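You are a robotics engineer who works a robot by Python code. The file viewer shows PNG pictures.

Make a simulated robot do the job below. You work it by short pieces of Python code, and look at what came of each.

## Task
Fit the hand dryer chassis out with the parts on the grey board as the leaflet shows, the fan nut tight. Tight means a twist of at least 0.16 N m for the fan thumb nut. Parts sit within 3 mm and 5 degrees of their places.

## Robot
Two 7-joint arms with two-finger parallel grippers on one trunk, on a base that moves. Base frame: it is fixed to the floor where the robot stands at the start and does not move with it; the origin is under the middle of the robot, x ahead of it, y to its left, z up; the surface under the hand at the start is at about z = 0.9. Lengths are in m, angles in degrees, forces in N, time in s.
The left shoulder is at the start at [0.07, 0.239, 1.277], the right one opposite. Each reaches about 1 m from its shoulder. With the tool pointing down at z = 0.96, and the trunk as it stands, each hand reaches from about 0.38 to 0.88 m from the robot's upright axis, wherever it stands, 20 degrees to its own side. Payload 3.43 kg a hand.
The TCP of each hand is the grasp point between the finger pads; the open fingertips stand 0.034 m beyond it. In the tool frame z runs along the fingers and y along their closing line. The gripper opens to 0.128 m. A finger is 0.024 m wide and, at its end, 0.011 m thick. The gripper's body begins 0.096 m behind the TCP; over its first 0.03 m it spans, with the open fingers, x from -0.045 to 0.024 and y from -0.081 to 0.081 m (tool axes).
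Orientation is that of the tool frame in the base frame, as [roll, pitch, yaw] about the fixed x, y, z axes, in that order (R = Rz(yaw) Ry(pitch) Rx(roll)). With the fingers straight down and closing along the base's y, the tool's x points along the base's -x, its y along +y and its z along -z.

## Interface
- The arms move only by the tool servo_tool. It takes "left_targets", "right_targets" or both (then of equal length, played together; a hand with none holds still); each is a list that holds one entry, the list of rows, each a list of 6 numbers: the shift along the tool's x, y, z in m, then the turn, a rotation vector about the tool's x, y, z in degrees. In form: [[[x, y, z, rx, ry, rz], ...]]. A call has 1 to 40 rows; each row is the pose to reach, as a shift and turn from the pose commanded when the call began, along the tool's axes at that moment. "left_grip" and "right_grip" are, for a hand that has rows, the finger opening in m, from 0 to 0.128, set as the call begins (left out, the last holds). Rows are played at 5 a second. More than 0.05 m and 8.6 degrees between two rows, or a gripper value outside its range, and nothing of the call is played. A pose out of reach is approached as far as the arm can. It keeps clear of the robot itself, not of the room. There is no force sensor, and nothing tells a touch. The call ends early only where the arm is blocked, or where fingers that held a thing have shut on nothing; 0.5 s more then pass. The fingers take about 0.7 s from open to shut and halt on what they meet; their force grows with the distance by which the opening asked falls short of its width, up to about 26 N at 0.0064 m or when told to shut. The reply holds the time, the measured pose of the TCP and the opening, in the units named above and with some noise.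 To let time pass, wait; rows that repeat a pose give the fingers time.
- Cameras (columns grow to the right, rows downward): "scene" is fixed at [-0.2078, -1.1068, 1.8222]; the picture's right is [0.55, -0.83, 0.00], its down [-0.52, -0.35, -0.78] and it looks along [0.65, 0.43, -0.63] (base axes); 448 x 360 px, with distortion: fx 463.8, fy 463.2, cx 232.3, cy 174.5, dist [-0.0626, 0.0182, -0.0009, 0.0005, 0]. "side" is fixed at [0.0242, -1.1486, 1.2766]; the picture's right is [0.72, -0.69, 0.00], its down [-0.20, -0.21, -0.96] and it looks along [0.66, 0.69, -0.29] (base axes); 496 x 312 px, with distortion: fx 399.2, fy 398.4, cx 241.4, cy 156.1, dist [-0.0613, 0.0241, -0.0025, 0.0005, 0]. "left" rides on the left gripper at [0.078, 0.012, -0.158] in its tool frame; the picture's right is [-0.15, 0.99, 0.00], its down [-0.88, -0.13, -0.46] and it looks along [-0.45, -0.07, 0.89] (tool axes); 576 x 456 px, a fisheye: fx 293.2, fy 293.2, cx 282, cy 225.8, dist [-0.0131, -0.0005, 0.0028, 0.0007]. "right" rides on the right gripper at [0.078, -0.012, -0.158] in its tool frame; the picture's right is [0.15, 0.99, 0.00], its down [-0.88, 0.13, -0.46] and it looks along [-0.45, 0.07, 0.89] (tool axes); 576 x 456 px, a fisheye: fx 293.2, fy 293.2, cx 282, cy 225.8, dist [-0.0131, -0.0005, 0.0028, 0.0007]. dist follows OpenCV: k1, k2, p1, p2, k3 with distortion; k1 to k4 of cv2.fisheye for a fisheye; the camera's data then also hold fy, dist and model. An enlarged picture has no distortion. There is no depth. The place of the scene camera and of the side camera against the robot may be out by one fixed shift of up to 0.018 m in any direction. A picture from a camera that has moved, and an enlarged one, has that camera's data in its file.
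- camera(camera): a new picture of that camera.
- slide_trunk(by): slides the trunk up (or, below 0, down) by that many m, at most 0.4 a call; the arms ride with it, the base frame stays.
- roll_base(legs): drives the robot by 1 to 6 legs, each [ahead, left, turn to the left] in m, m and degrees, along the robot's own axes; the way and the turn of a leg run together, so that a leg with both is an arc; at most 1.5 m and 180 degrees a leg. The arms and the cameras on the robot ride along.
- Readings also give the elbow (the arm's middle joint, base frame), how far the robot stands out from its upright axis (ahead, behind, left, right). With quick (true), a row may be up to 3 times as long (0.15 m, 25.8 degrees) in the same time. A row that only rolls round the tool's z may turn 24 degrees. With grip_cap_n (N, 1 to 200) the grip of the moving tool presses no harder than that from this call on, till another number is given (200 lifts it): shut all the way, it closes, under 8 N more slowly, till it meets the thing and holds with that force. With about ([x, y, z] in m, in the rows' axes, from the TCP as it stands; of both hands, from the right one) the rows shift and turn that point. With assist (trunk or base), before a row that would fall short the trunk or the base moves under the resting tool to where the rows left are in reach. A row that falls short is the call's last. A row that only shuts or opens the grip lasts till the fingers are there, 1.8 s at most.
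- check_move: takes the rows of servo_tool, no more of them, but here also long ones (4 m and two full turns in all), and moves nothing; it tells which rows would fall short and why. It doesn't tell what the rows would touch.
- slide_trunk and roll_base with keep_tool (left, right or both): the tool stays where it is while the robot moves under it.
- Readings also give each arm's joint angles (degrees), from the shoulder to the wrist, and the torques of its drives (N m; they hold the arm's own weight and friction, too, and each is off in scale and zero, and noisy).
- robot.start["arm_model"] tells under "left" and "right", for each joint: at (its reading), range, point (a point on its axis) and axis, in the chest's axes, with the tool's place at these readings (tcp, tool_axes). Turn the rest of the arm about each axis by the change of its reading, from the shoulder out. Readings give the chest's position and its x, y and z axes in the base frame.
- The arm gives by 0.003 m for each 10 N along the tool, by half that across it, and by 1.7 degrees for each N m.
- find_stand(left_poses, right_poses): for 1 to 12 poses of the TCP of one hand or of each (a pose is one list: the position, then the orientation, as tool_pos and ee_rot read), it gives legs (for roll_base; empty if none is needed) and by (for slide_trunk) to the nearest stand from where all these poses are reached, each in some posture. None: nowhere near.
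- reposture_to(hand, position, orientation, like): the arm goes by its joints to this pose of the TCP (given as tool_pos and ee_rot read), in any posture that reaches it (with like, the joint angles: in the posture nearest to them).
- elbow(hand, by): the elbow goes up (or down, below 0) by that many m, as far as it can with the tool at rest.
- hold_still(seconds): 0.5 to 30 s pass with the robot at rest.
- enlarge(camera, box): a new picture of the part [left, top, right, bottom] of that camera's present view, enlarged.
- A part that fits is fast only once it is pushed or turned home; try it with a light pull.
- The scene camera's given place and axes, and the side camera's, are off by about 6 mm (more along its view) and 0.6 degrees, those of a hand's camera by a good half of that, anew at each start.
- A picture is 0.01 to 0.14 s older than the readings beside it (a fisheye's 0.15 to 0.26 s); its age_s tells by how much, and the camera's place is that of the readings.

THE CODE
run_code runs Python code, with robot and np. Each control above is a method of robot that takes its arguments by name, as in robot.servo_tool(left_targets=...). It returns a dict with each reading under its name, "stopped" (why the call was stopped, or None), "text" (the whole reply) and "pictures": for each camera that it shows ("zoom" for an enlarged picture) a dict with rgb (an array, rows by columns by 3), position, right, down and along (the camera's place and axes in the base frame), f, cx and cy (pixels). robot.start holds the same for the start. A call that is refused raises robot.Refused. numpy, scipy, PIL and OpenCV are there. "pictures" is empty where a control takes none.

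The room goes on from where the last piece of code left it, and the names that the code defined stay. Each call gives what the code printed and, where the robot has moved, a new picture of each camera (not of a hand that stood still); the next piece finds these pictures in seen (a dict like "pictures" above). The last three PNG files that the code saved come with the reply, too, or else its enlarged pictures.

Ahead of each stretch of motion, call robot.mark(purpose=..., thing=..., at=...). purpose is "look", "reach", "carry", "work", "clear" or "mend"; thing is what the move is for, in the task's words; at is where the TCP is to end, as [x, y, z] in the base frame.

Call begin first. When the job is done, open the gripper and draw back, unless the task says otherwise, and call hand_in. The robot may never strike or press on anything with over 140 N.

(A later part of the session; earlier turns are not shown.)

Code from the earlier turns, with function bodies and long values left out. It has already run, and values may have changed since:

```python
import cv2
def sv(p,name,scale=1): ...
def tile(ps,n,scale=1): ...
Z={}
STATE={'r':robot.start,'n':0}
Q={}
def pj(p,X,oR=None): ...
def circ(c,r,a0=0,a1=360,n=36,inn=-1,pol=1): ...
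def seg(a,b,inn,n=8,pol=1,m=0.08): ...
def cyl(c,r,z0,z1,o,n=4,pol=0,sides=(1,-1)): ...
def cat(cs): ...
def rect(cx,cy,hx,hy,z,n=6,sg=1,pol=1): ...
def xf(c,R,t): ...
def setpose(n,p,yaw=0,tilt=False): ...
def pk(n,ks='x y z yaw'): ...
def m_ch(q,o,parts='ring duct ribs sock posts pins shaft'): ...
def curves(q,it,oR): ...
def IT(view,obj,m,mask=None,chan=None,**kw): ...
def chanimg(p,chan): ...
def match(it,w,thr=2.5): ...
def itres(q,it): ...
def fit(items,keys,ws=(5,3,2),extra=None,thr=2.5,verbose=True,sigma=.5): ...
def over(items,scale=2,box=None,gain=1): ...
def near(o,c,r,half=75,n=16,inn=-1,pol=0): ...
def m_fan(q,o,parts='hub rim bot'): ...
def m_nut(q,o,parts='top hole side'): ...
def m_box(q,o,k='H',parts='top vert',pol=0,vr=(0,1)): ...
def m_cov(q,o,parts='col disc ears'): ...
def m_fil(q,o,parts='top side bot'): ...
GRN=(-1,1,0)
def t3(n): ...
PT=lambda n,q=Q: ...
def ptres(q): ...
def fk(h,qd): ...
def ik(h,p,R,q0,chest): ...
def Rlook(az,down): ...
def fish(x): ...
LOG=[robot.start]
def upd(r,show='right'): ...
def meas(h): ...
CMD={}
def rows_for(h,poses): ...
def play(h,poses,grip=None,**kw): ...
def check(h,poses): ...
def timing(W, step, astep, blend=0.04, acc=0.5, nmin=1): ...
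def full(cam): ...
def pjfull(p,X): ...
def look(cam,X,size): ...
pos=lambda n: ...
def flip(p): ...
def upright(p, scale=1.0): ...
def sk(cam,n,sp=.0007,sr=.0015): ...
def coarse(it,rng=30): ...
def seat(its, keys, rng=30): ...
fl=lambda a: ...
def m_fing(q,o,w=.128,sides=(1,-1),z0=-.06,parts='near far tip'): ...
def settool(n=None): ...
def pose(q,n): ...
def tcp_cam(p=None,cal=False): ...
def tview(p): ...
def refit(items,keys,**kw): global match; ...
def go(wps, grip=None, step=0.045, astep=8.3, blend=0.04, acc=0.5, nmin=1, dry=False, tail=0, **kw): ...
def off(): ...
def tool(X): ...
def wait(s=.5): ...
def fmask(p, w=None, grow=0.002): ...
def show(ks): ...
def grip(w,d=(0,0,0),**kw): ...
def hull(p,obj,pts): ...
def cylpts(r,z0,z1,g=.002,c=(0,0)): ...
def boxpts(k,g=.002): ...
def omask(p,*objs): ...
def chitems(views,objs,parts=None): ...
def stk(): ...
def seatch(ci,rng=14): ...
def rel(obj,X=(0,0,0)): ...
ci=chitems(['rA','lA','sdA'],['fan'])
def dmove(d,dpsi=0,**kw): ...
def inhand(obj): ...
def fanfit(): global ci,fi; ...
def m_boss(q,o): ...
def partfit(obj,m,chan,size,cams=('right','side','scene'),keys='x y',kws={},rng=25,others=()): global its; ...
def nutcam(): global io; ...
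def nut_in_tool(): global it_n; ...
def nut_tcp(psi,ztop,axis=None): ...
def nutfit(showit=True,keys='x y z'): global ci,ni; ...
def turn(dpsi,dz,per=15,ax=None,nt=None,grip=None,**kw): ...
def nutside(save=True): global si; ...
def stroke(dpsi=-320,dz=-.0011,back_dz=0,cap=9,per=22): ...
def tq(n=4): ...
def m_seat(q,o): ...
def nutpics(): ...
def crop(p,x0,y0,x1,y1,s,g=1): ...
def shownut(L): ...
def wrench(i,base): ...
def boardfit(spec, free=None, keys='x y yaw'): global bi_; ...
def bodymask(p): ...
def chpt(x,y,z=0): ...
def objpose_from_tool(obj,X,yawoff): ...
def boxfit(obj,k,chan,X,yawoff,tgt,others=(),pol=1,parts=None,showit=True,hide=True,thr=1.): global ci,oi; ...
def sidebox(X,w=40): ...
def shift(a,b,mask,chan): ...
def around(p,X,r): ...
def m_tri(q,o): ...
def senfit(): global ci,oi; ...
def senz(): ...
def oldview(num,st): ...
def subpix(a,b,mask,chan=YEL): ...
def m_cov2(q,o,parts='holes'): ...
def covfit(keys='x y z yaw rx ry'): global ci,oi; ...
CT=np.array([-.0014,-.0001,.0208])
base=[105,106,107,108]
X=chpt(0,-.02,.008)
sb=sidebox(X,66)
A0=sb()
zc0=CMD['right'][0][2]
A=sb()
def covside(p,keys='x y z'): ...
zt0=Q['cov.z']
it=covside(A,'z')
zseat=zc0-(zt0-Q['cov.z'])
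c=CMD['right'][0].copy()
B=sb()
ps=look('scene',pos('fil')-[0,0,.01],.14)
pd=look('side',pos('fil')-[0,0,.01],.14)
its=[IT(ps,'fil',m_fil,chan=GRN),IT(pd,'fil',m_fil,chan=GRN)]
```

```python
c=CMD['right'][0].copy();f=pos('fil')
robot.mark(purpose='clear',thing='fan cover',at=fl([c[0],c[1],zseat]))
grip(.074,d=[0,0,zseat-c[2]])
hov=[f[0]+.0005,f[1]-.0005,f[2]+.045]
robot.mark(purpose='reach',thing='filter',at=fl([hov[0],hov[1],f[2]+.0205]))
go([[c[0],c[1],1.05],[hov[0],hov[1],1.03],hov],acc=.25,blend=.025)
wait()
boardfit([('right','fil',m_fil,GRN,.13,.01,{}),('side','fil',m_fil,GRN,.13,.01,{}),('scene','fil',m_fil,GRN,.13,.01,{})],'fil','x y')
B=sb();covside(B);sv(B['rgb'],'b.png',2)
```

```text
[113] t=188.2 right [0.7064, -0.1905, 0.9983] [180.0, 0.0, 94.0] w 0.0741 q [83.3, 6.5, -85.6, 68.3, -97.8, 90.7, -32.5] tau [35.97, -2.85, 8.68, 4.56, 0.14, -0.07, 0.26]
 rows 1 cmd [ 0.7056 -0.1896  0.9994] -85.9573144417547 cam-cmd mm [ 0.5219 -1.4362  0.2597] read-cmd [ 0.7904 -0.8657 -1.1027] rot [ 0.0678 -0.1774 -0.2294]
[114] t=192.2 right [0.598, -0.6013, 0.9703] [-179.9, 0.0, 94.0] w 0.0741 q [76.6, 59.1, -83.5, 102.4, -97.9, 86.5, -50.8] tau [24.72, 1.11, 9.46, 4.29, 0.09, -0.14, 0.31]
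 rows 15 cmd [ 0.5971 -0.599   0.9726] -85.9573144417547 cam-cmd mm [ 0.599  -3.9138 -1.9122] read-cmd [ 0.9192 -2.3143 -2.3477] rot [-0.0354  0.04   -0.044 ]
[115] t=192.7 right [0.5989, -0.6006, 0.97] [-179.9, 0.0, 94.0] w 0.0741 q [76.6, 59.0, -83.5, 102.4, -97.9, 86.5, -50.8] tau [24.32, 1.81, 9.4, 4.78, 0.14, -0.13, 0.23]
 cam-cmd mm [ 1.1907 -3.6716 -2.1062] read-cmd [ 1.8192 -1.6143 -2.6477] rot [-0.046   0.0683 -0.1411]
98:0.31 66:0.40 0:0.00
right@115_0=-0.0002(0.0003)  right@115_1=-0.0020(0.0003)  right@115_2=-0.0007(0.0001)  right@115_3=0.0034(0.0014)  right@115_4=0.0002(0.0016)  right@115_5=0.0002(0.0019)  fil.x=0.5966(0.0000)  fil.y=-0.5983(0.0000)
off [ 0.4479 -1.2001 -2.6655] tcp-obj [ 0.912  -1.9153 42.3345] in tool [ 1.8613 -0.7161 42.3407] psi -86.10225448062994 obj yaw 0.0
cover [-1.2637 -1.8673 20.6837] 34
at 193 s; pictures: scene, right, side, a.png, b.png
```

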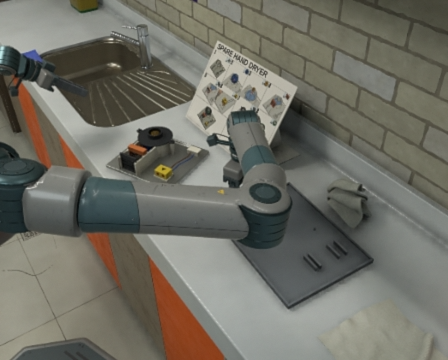

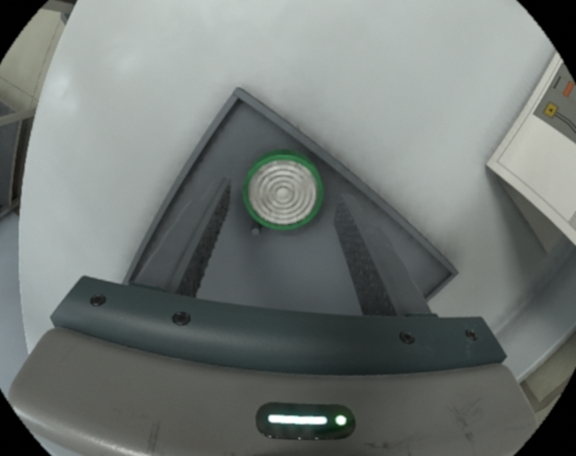

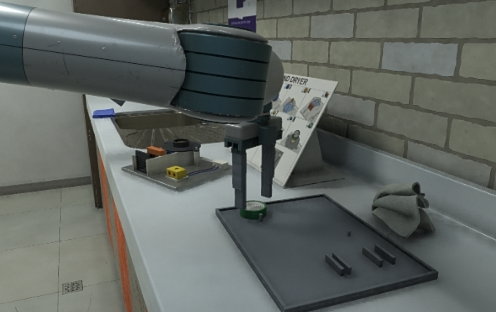

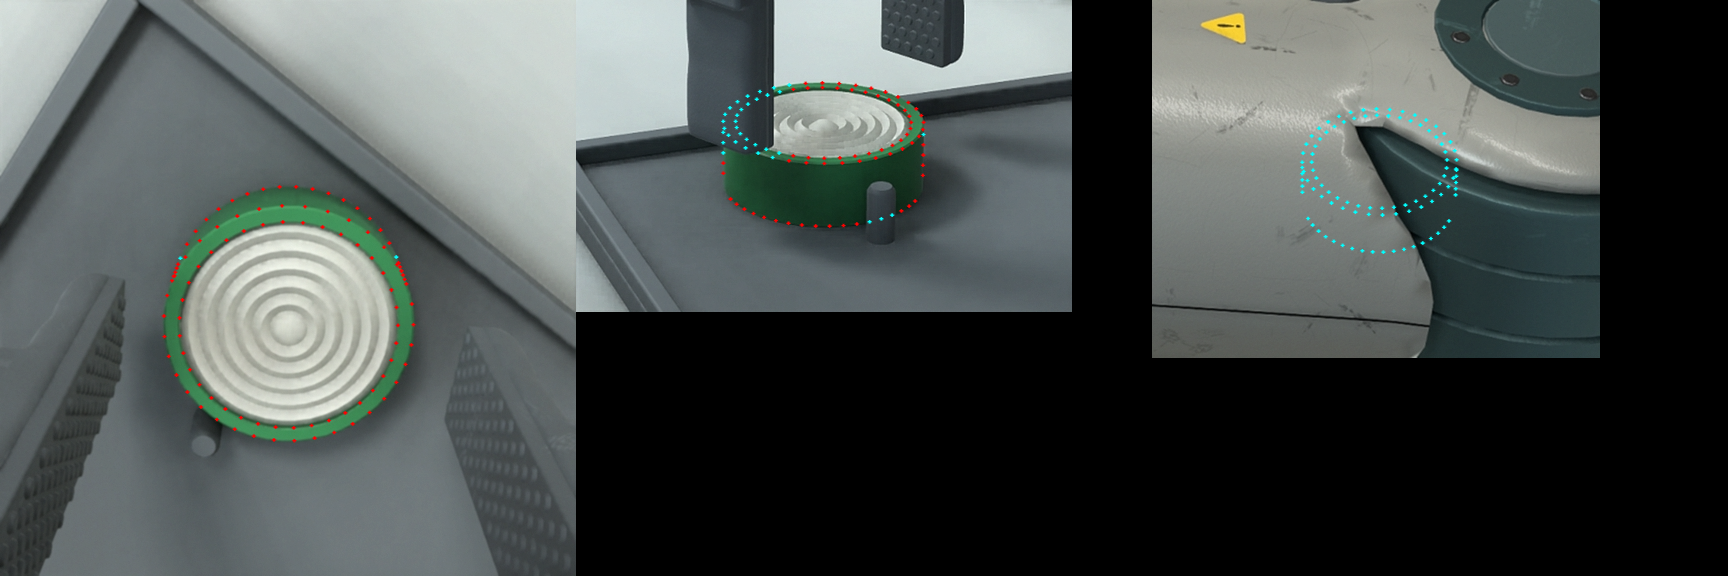

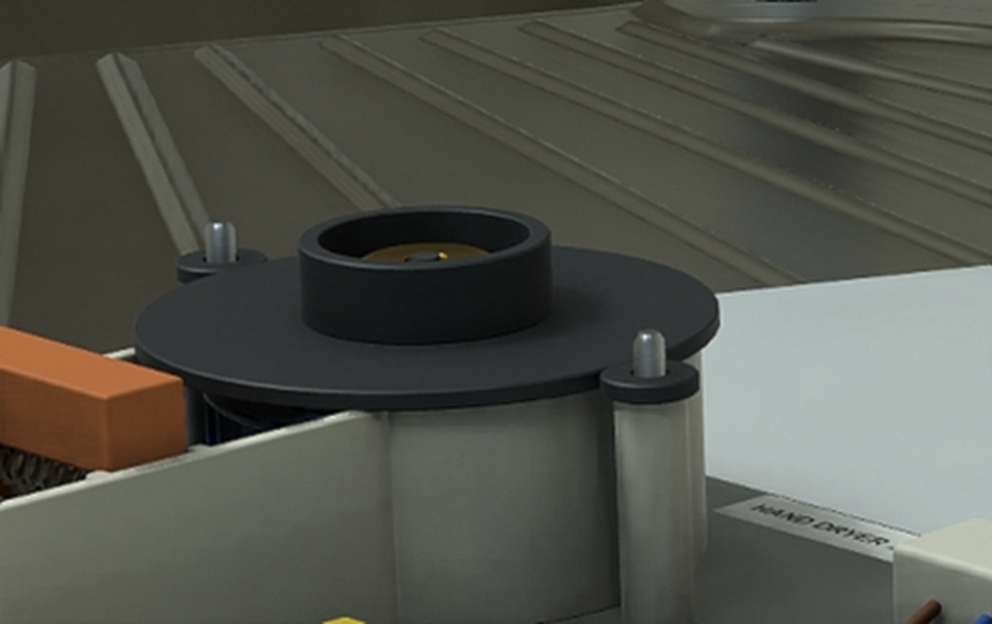

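```python
for n in range(103,116): print(n,LOG[n]['right_tool_pos'])
f=pos('fil');a,R=tcp_cam(cal=True)
ims=[]
for p in (look('right',f-[0,0,.01],.16),look('side',f-[0,0,.01],.16)):
    im=cv2.resize(np.clip(p['rgb']*1.4,0,255).astype(np.uint8),None,fx=1.6,fy=1.6,interpolation=cv2.INTER_CUBIC)
    for s in(1,-1):
        X=np.array([[x*.012,s*(.037+y),0] for x,y in((1,0),(1,.012),(-1,.012),(-1,0))])@R.T+[f[0],f[1],.916]
        cv2.polylines(im,[(pj(p,X)*1.6).astype(np.int32)],True,(255,0,0),1,cv2.LINE_AA)
    ims.append(im)
sv(tile(ims,2),'a.png')
```

```text
103 [0.629, -0.7343, 0.949]
104 [0.6287, -0.7346, 0.9493]
105 [0.7079, -0.1902, 1.0174]
106 [0.7079, -0.1901, 1.0174]
107 [0.7058, -0.192, 1.0134]
108 [0.7065, -0.1908, 1.013]
109 [0.7052, -0.19, 1.0051]
110 [0.7061, -0.1905, 0.9992]
111 [0.7062, -0.1905, 0.9992]
112 [0.7061, -0.1905, 0.9992]
113 [0.7064, -0.1905, 0.9983]
114 [0.598, -0.6013, 0.9703]
115 [0.5989, -0.6006, 0.97]
at 193 s; pictures: a.png
```

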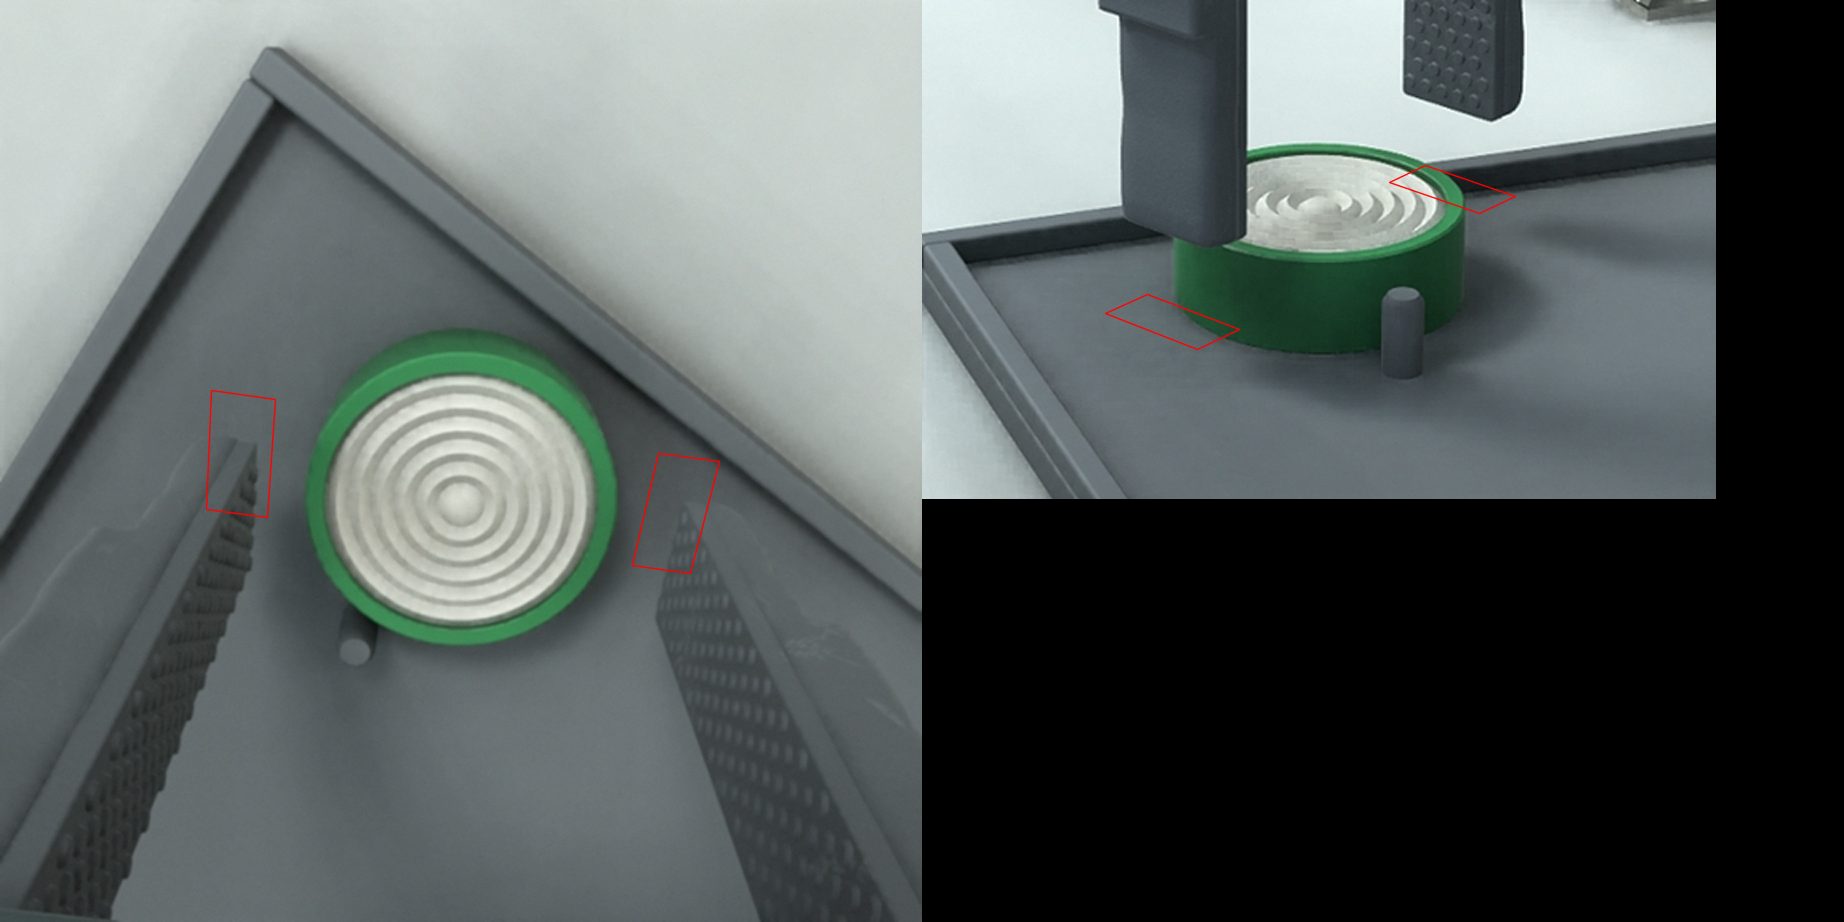

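```python
dmove([-.0007,.0014,-.0208],grip=.068,acc=.15)
boardfit([('right','fil',m_fil,GRN,.11,.01,{}),('side','fil',m_fil,GRN,.13,.01,{})])
```

```text
[116] t=193.7 right [0.5969, -0.5982, 0.9507] [-179.8, 0.0, 94.0] w 0.0679 q [74.9, 58.6, -84.0, 102.0, -99.2, 84.9, -50.6] tau [24.05, 2.09, 9.51, 4.58, 0.04, -0.2, 0.22]
 rows 3 cmd [ 0.5964 -0.5976  0.9518] -85.9573144417547 cam-cmd mm [ 1.6531 -1.6112 -0.3395] read-cmd [ 0.5192 -0.6143 -1.1477] rot [-0.027   0.0952 -0.1138]
97:0.40 43:0.50
right@116_0=-0.0006(0.0003)  right@116_1=0.0009(0.0003)  right@116_2=-0.0042(0.0001)  right@116_3=0.0011(0.0013)  right@116_4=-0.0006(0.0016)  right@116_5=-0.0001(0.0019)
off [ 0.6508 -0.5083  3.6815] tcp-obj [ 0.4149  0.1764 27.8815] in tool [-0.1657 -0.3571 27.8823] psi -86.08227536721219 obj yaw 0.0
at 194 s; pictures: scene, right, side, a.png
```

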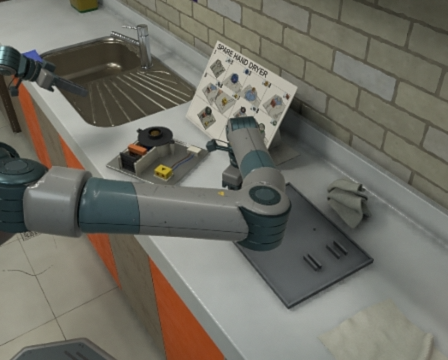

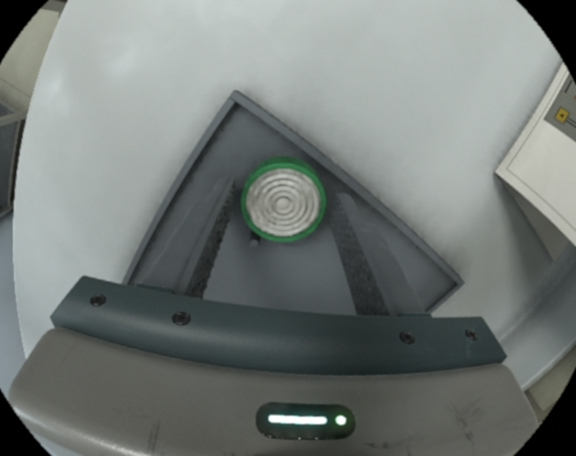

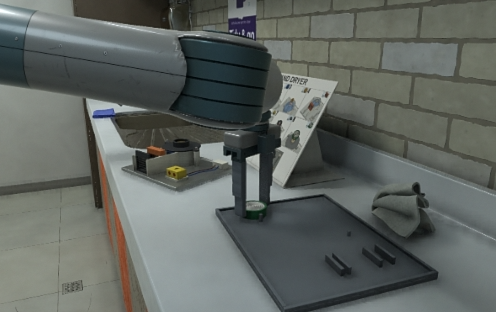

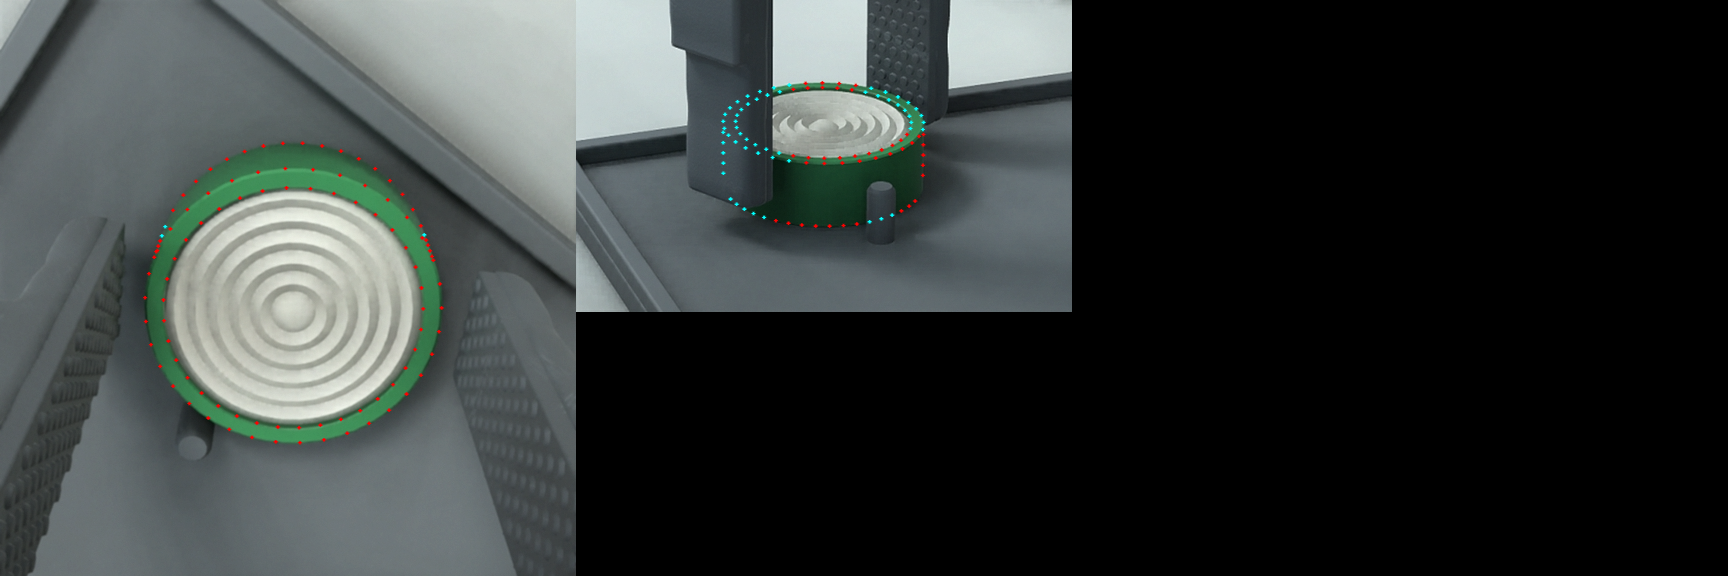

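```python
grip(0.,d=[0,0,-.001])
boardfit([('right','fil',m_fil,GRN,.11,.01,{}),('side','fil',m_fil,GRN,.13,.01,{})],'fil','x y')
FT=inhand('fil');print(FT,CT)
```

```text
[117] t=194.6 right [0.5977, -0.5981, 0.9521] [-179.8, 0.0, 94.1] w 0.0565 q [75.0, 58.4, -84.0, 101.9, -99.1, 85.0, -50.5] tau [25.07, 1.55, 9.28, 4.82, 0.13, -0.16, 0.24]
 rows 1 cmd [ 0.5964 -0.5976  0.9508] -85.9573144417547 cam-cmd mm [ 1.4301  0.004  -0.6113] read-cmd [ 1.3192 -0.5143  1.2523] rot [-0.0224  0.3242 -0.1075]
79:0.40 34:0.45
right@117_0=-0.0010(0.0003)  right@117_1=-0.0004(0.0003)  right@117_2=-0.0011(0.0001)  right@117_3=0.0017(0.0013)  right@117_4=0.0016(0.0016)  right@117_5=0.0012(0.0019)  fil.x=0.5967(0.0001)  fil.y=-0.5970(0.0001)
off [0.4714 0.896  0.0682] tcp-obj [ 0.1867  0.3247 23.2682] in tool [-0.3563 -0.1152 23.2682] psi -86.08299069829017 obj yaw 0.0
[-0.0004 -0.0001  0.0233] [-0.0014 -0.0001  0.0208]
at 195 s; pictures: scene, right, side, a.png
```

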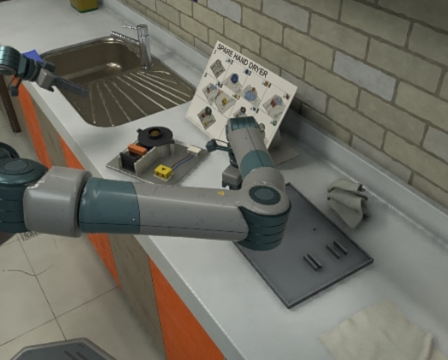

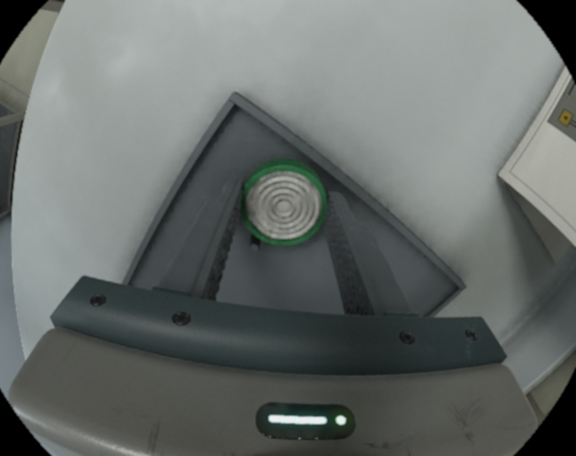

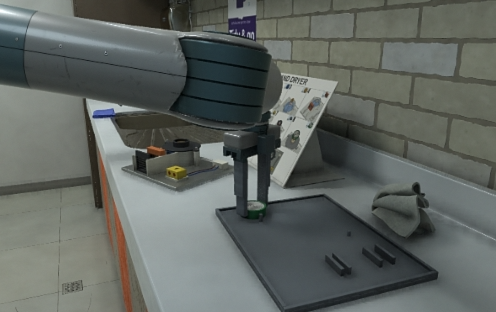

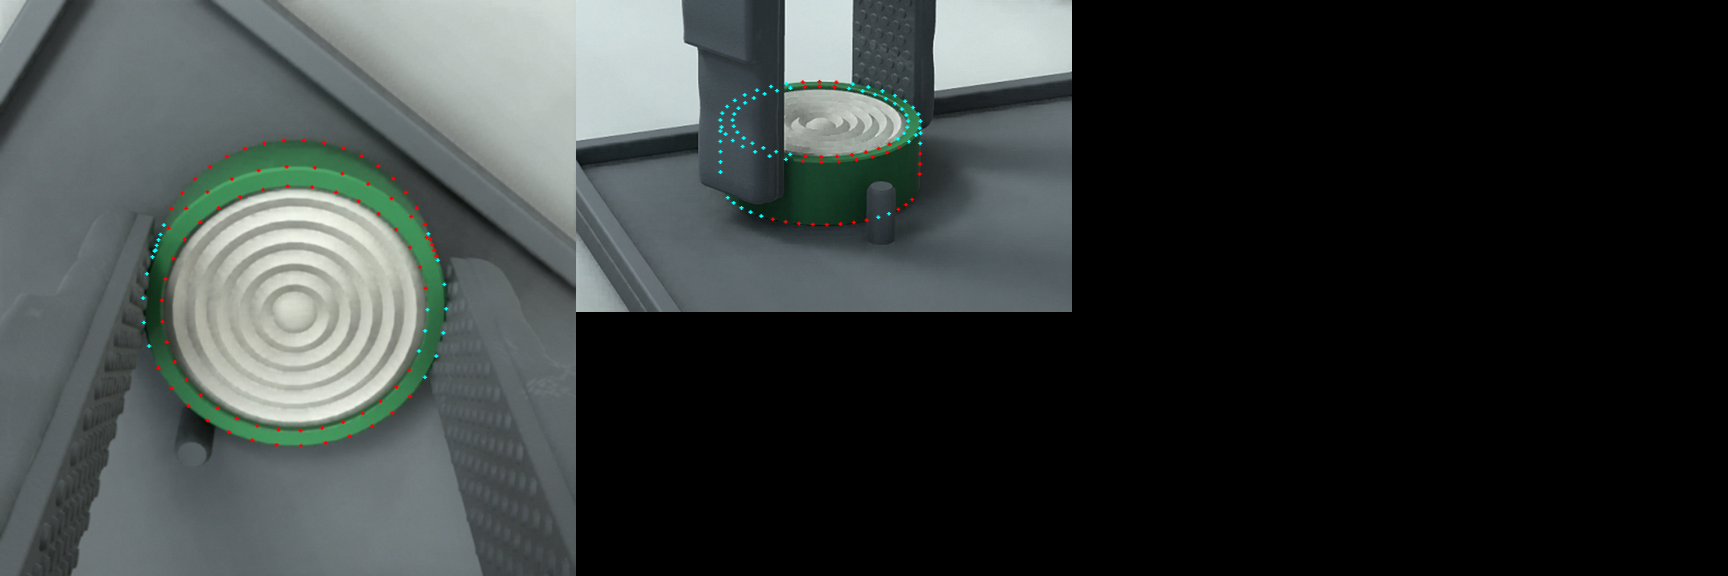

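```python
c=CMD['right'][0].copy();h=pos('ch')
tg=np.array([h[0]+.0002,h[1]-.0003,1.0275])
robot.mark(purpose='carry',thing='filter',at=fl([tg[0],tg[1],h[2]+.004+.0433]))
go([[c[0],c[1],1.0],[tg[0]-.03,tg[1]-.11,1.05],[tg[0],tg[1],1.05],tg],acc=.25,blend=.022)
wait()
Z['lA']=look('left',h+[0,0,.025],.11);Z['sdA']=look('side',h+[0,0,.025],.13)
sv(flip(Z['lA']['rgb']),'a.png',2);sv(Z['sdA']['rgb'],'b.png',2)
```

```text
[118] t=198.0 right [0.7036, -0.19, 1.0284] [-179.9, -0.2, 94.0] w 0.0565 q [85.2, 6.8, -84.1, 69.5, -96.5, 93.0, -31.8] tau [34.92, -2.41, 8.83, 4.24, 0.15, -0.19, 0.21]
 rows 14 cmd [ 0.7055 -0.1909  1.0275] -85.9573144417547 cam-cmd mm [-1.2116 -0.07    1.2353] read-cmd [-1.9096  0.9343  0.9   ] rot [ 0.116   0.033  -0.1197]
[119] t=198.5 right [0.7047, -0.1897, 1.0287] [-179.8, -0.2, 94.0] w 0.0565 q [85.2, 6.7, -84.1, 69.3, -96.5, 93.0, -31.9] tau [35.39, -1.75, 8.81, 4.9, 0.07, -0.19, 0.28]
 cam-cmd mm [-1.8893  0.6125  0.9391] read-cmd [-0.8096  1.2343  1.2   ] rot [ 0.1729  0.1024 -0.0344]
at 198 s; pictures: scene, right, side, a.png, b.png
```

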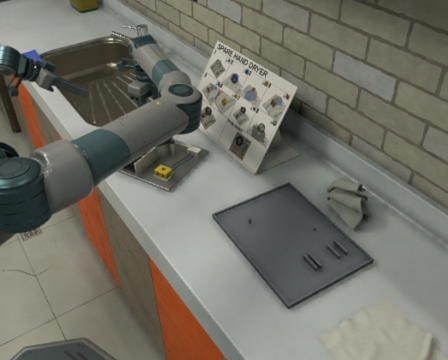

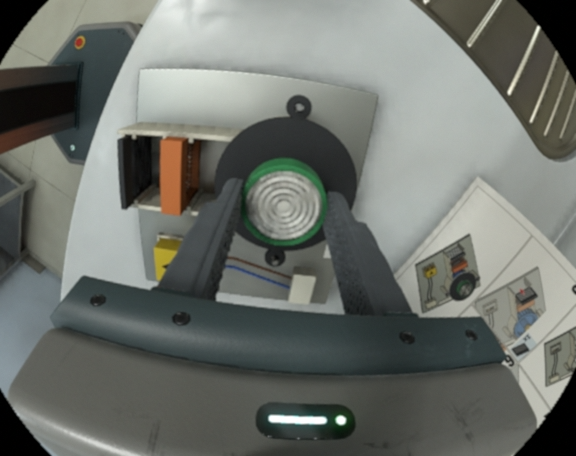

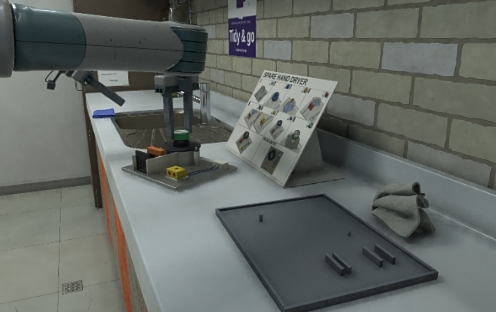

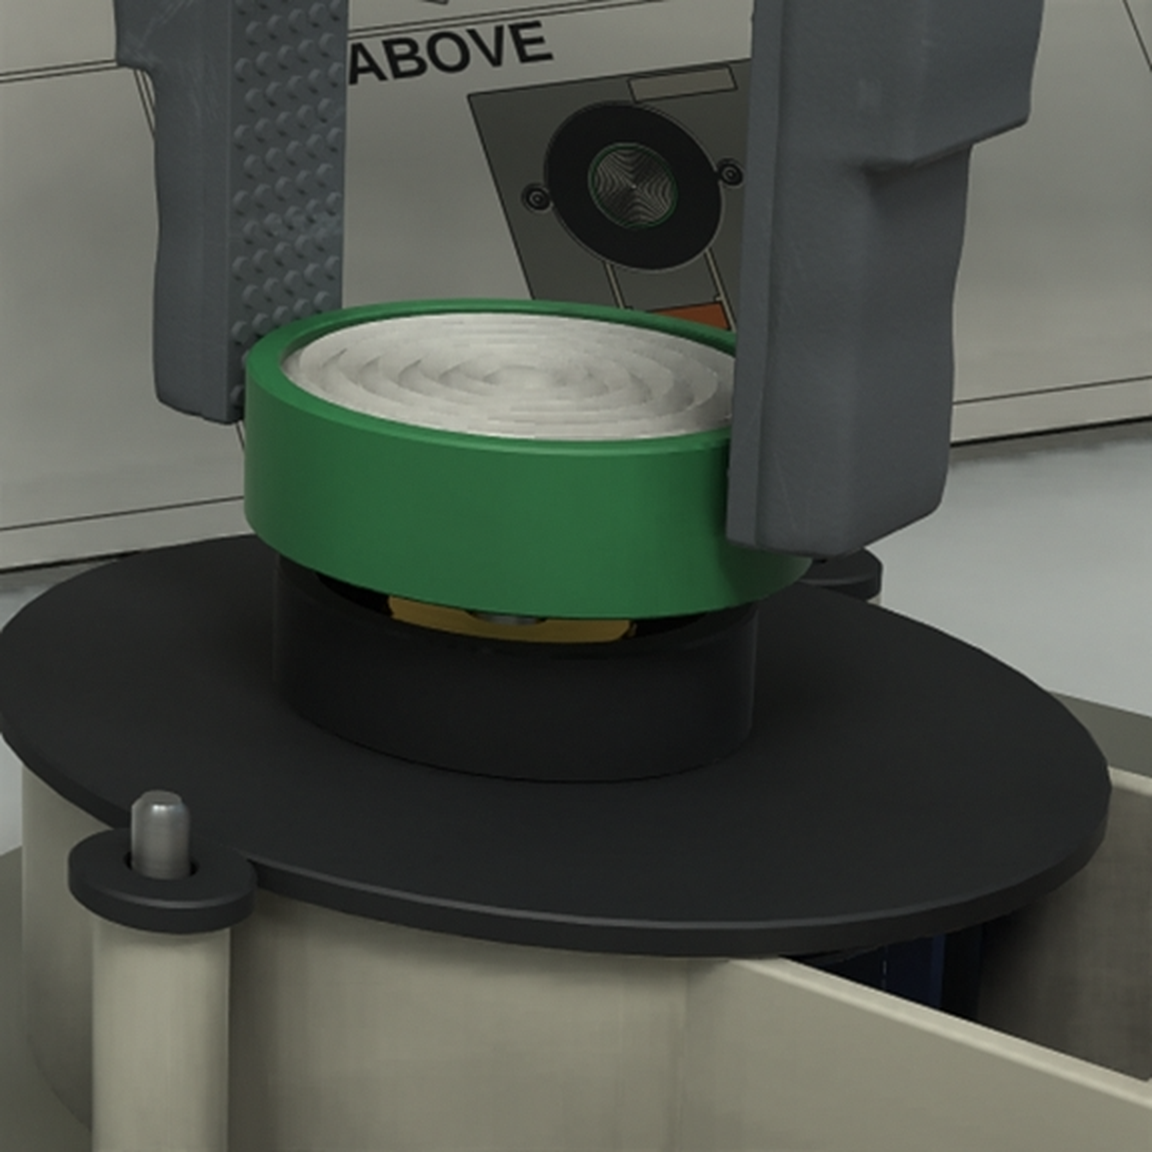

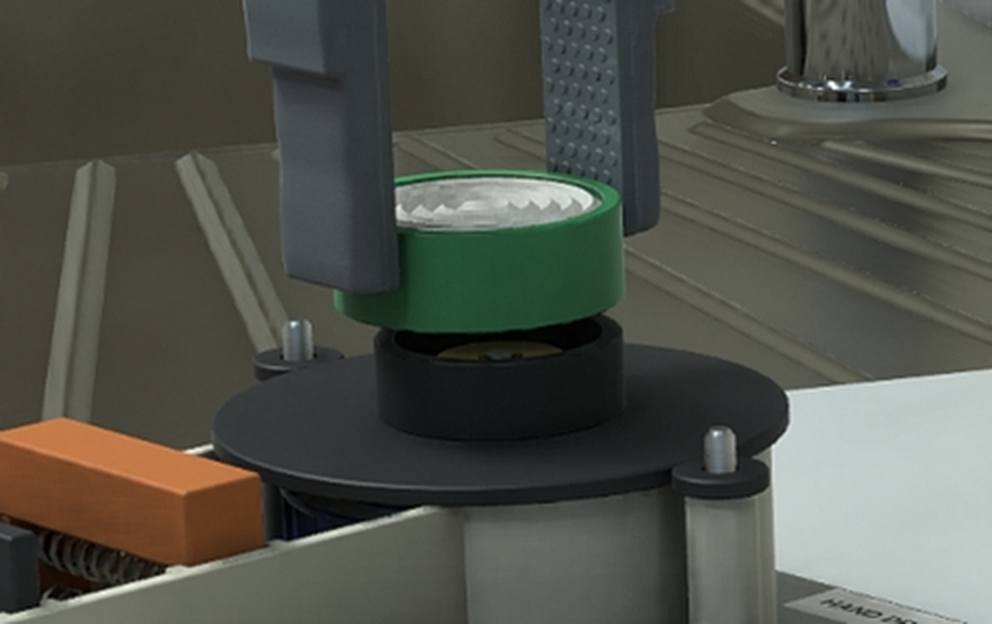

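```python
def m_col(q,o,parts=''):
    return cat([cyl([0,0],q['cro'],q['cz']+.002,-.002,o,6,0),near(o,[0,0,q['cz']],q['cro'],75,20,pol=0)])
def filmask(p,g=.001):
    R,t=pose(Q,'fil');a=np.linspace(0,2*np.pi,24)
    X=np.array([[(.029+g)*np.cos(k),(.029+g)*np.sin(k),z] for k in a for z in(g,-.02-g)])@R.T+t
    return [cv2.convexHull(pj(p,X).astype(np.float32)).reshape(-1,2)]
def filfit(keys='x y z rx ry'):
    global ci,oi,vi
    c=pos('ch');setpose('cov',c+[0,0,.02],Q['ch.yaw'],tilt=True);Q['cov.rx']=Q['cov.ry']=0.
    objpose_from_tool('fil',FT,90)
    Z['rA']=look('right',c+[-.035,0,.0],.22);Z['lA']=look('left',c+[-.005,0,.012],.17);Z['sdA']=look('side',c+[-.02,0,.005],.2)
    ks=stk();ci=chitems(['rA','lA','sdA'],['cov','hea','gri','sen']);ci[0]['mask'].append(bodymask(Z['rA']))
    for i in ci:i['mask']+=filmask(i['p'],.004)
    vi=[IT(k,'cov',m_cov,parts='disc ears',mask=fmask(Z[k])+filmask(Z[k],.004)) for k in('rA','lA','sdA')]
    seatch(ci+vi);fit(ci+vi,ks,ws=(3,1.5),verbose=False)
    objpose_from_tool('fil',FT,90)
    oi=[IT(k,'fil',m_fil,chan=GRN,mask=fmask(Z[k])) for k in('rA','lA','sdA')]
    fit(ci+vi+oi,ks+pk('fil',keys),ws=(8,5,3),thr=1.5,verbose=False)
    fit(ci+vi+oi,ks+pk('fil',keys)+pk('cov','x y'),ws=(2,1.5),thr=1.5,verbose=False)
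    print(' '.join(f"{it['M'][0].sum()}:{np.sqrt(np.mean(itres(Q,it)**2)):.2f}" for it in ci+vi+oi))
    print('cov',rel('cov')*1000,'fil top',rel('fil')*1000,'bot',rel('fil',[0,0,-.02])*1000,'tilt',Q['fil.rx'],Q['fil.ry'],'\noff',off()*1000,'in hand',inhand('fil')*1000)
    sv(over([ci[0],vi[0],oi[0]],1.6),'a.png');sv(flip(over([ci[1],vi[1],oi[1],IT('lA','cov',m_col)],1.7,gain=1.6)),'b.png');sv(over([ci[2],vi[2],oi[2],IT('sdA','cov',m_col)],2.6,gain=1.6),'c.png')
filfit()
```

```text
27:0.32 21:0.46 12:0.35 57:0.47 50:0.34 53:0.56 82:0.30 49:0.61 37:0.75
cov [ 0.3102 -0.0735 20.    ] fil top [-1.9964  2.4629 47.249 ] bot [-1.9352  2.5233 27.2492] tilt 0.1851027971326172 -0.16269271930933793 
off [-2.1184  2.7427  0.5237] in hand [-0.1652 -0.2066 23.0835]
at 198 s; pictures: a.png, b.png, c.png
```

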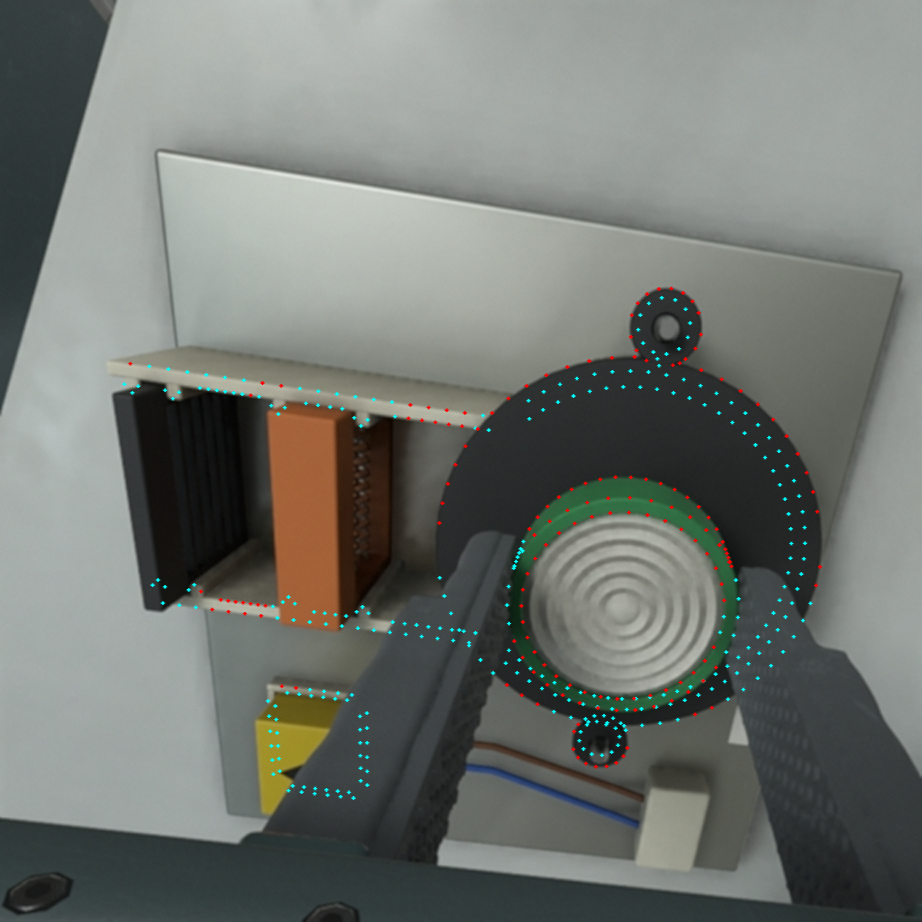

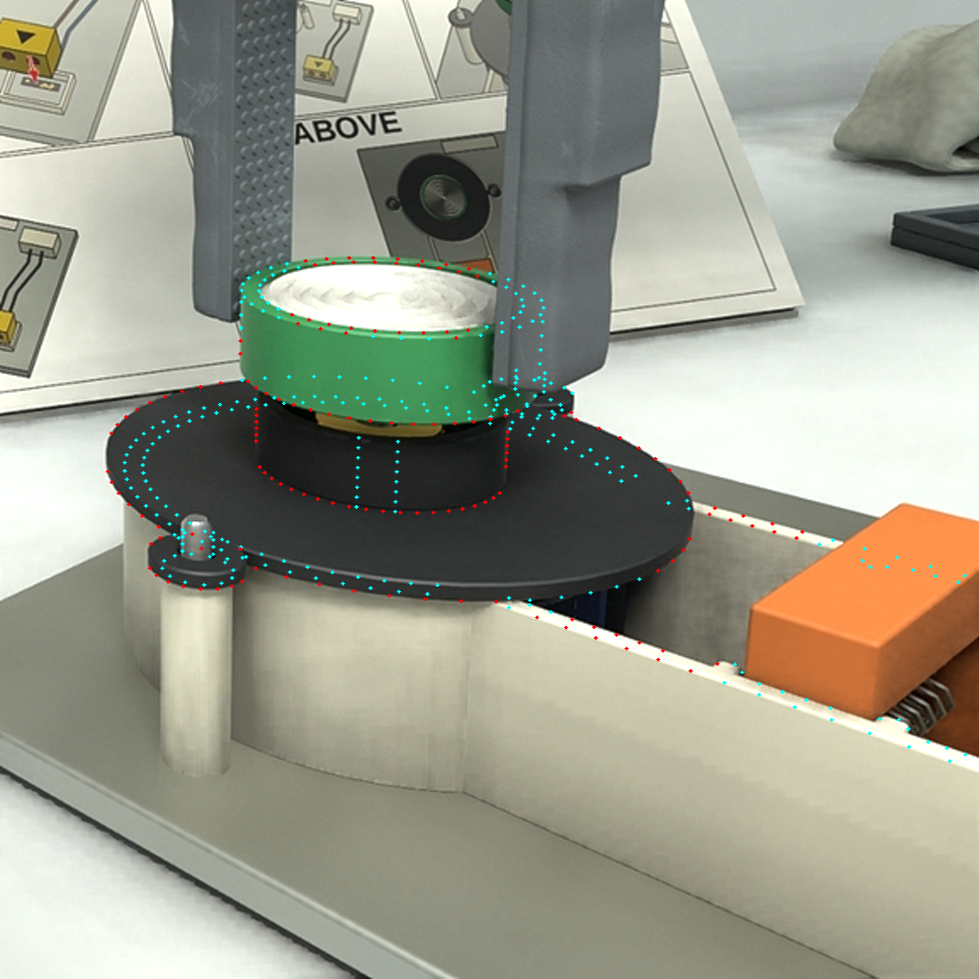

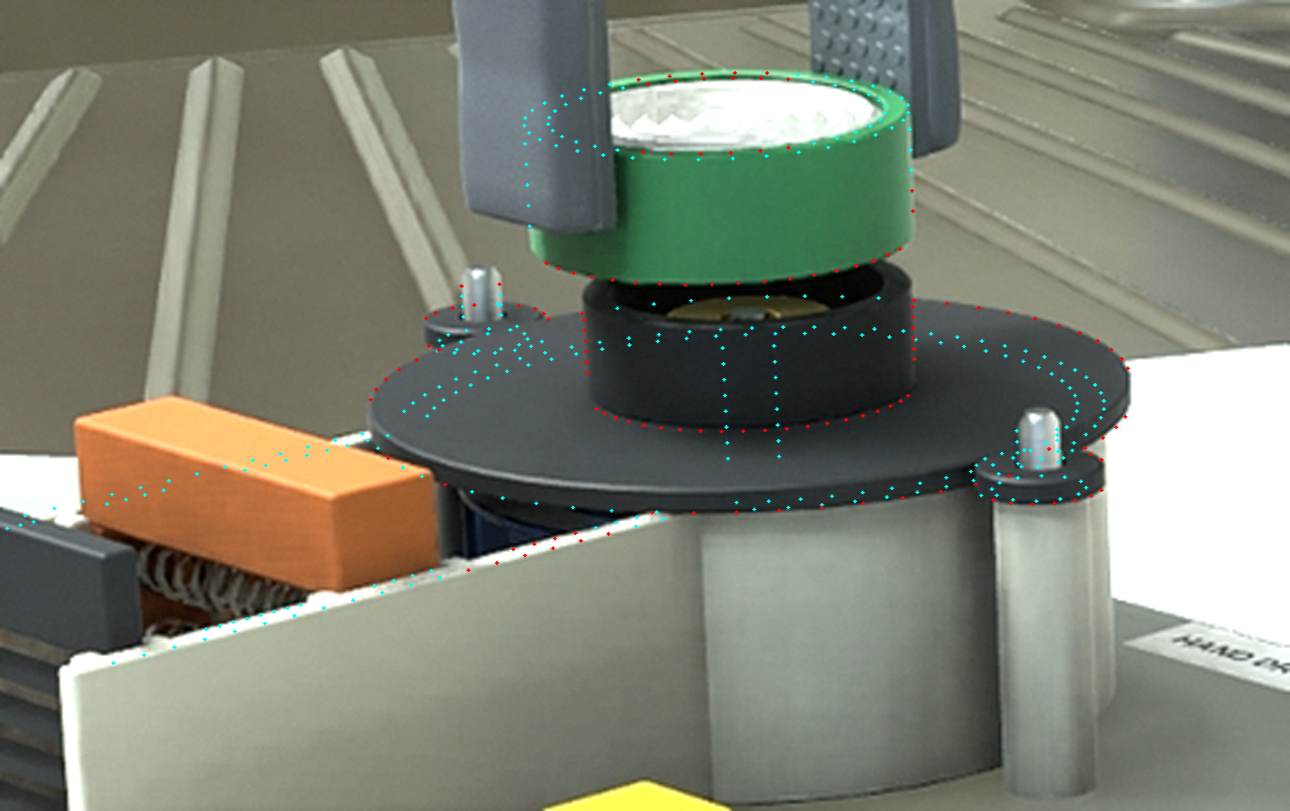

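```python
FT=inhand('fil')
dmove([.0019,-.0018,-.0035]);wait()
filfit()
```

```text
[120] t=199.6 right [0.7061, -0.1917, 1.0243] [-179.9, -0.2, 94.0] w 0.0565 q [85.0, 6.8, -84.2, 68.8, -96.6, 92.7, -32.5] tau [34.99, -1.49, 8.83, 4.84, 0.09, -0.14, 0.19]
 rows 1 cmd [ 0.7074 -0.1927  1.024 ] -85.9573144417547 cam-cmd mm [-1.714  -0.0003  1.3321] read-cmd [-1.3096  1.0343  0.3   ] rot [ 0.1755  0.1147 -0.1025]
[121] t=200.1 right [0.7065, -0.1926, 1.0256] [-179.9, -0.2, 94.0] w 0.0565 q [84.9, 6.9, -84.3, 68.9, -96.6, 92.7, -32.4] tau [35.18, -1.9, 8.92, 4.49, 0.11, -0.13, 0.24]
 cam-cmd mm [-0.3202  0.0258  0.2955] read-cmd [-0.9096  0.1343  1.6   ] rot [0.064  0.0641 0.0129]
29:0.32 21:0.45 12:0.37 54:0.48 47:0.32 51:0.63 82:0.32 49:0.60 38:0.77
cov [ 0.1679 -0.12   20.    ] fil top [ 0.2054 -1.001  44.0364] bot [ 0.3109 -0.9529 24.0368] tilt 0.1588567565444094 -0.29170071658334784 
off [-1.5861  1.2462  0.7417] in hand [-0.1189 -0.2167 23.0142]
at 200 s; pictures: scene, right, side, a.png, b.png, c.png
```

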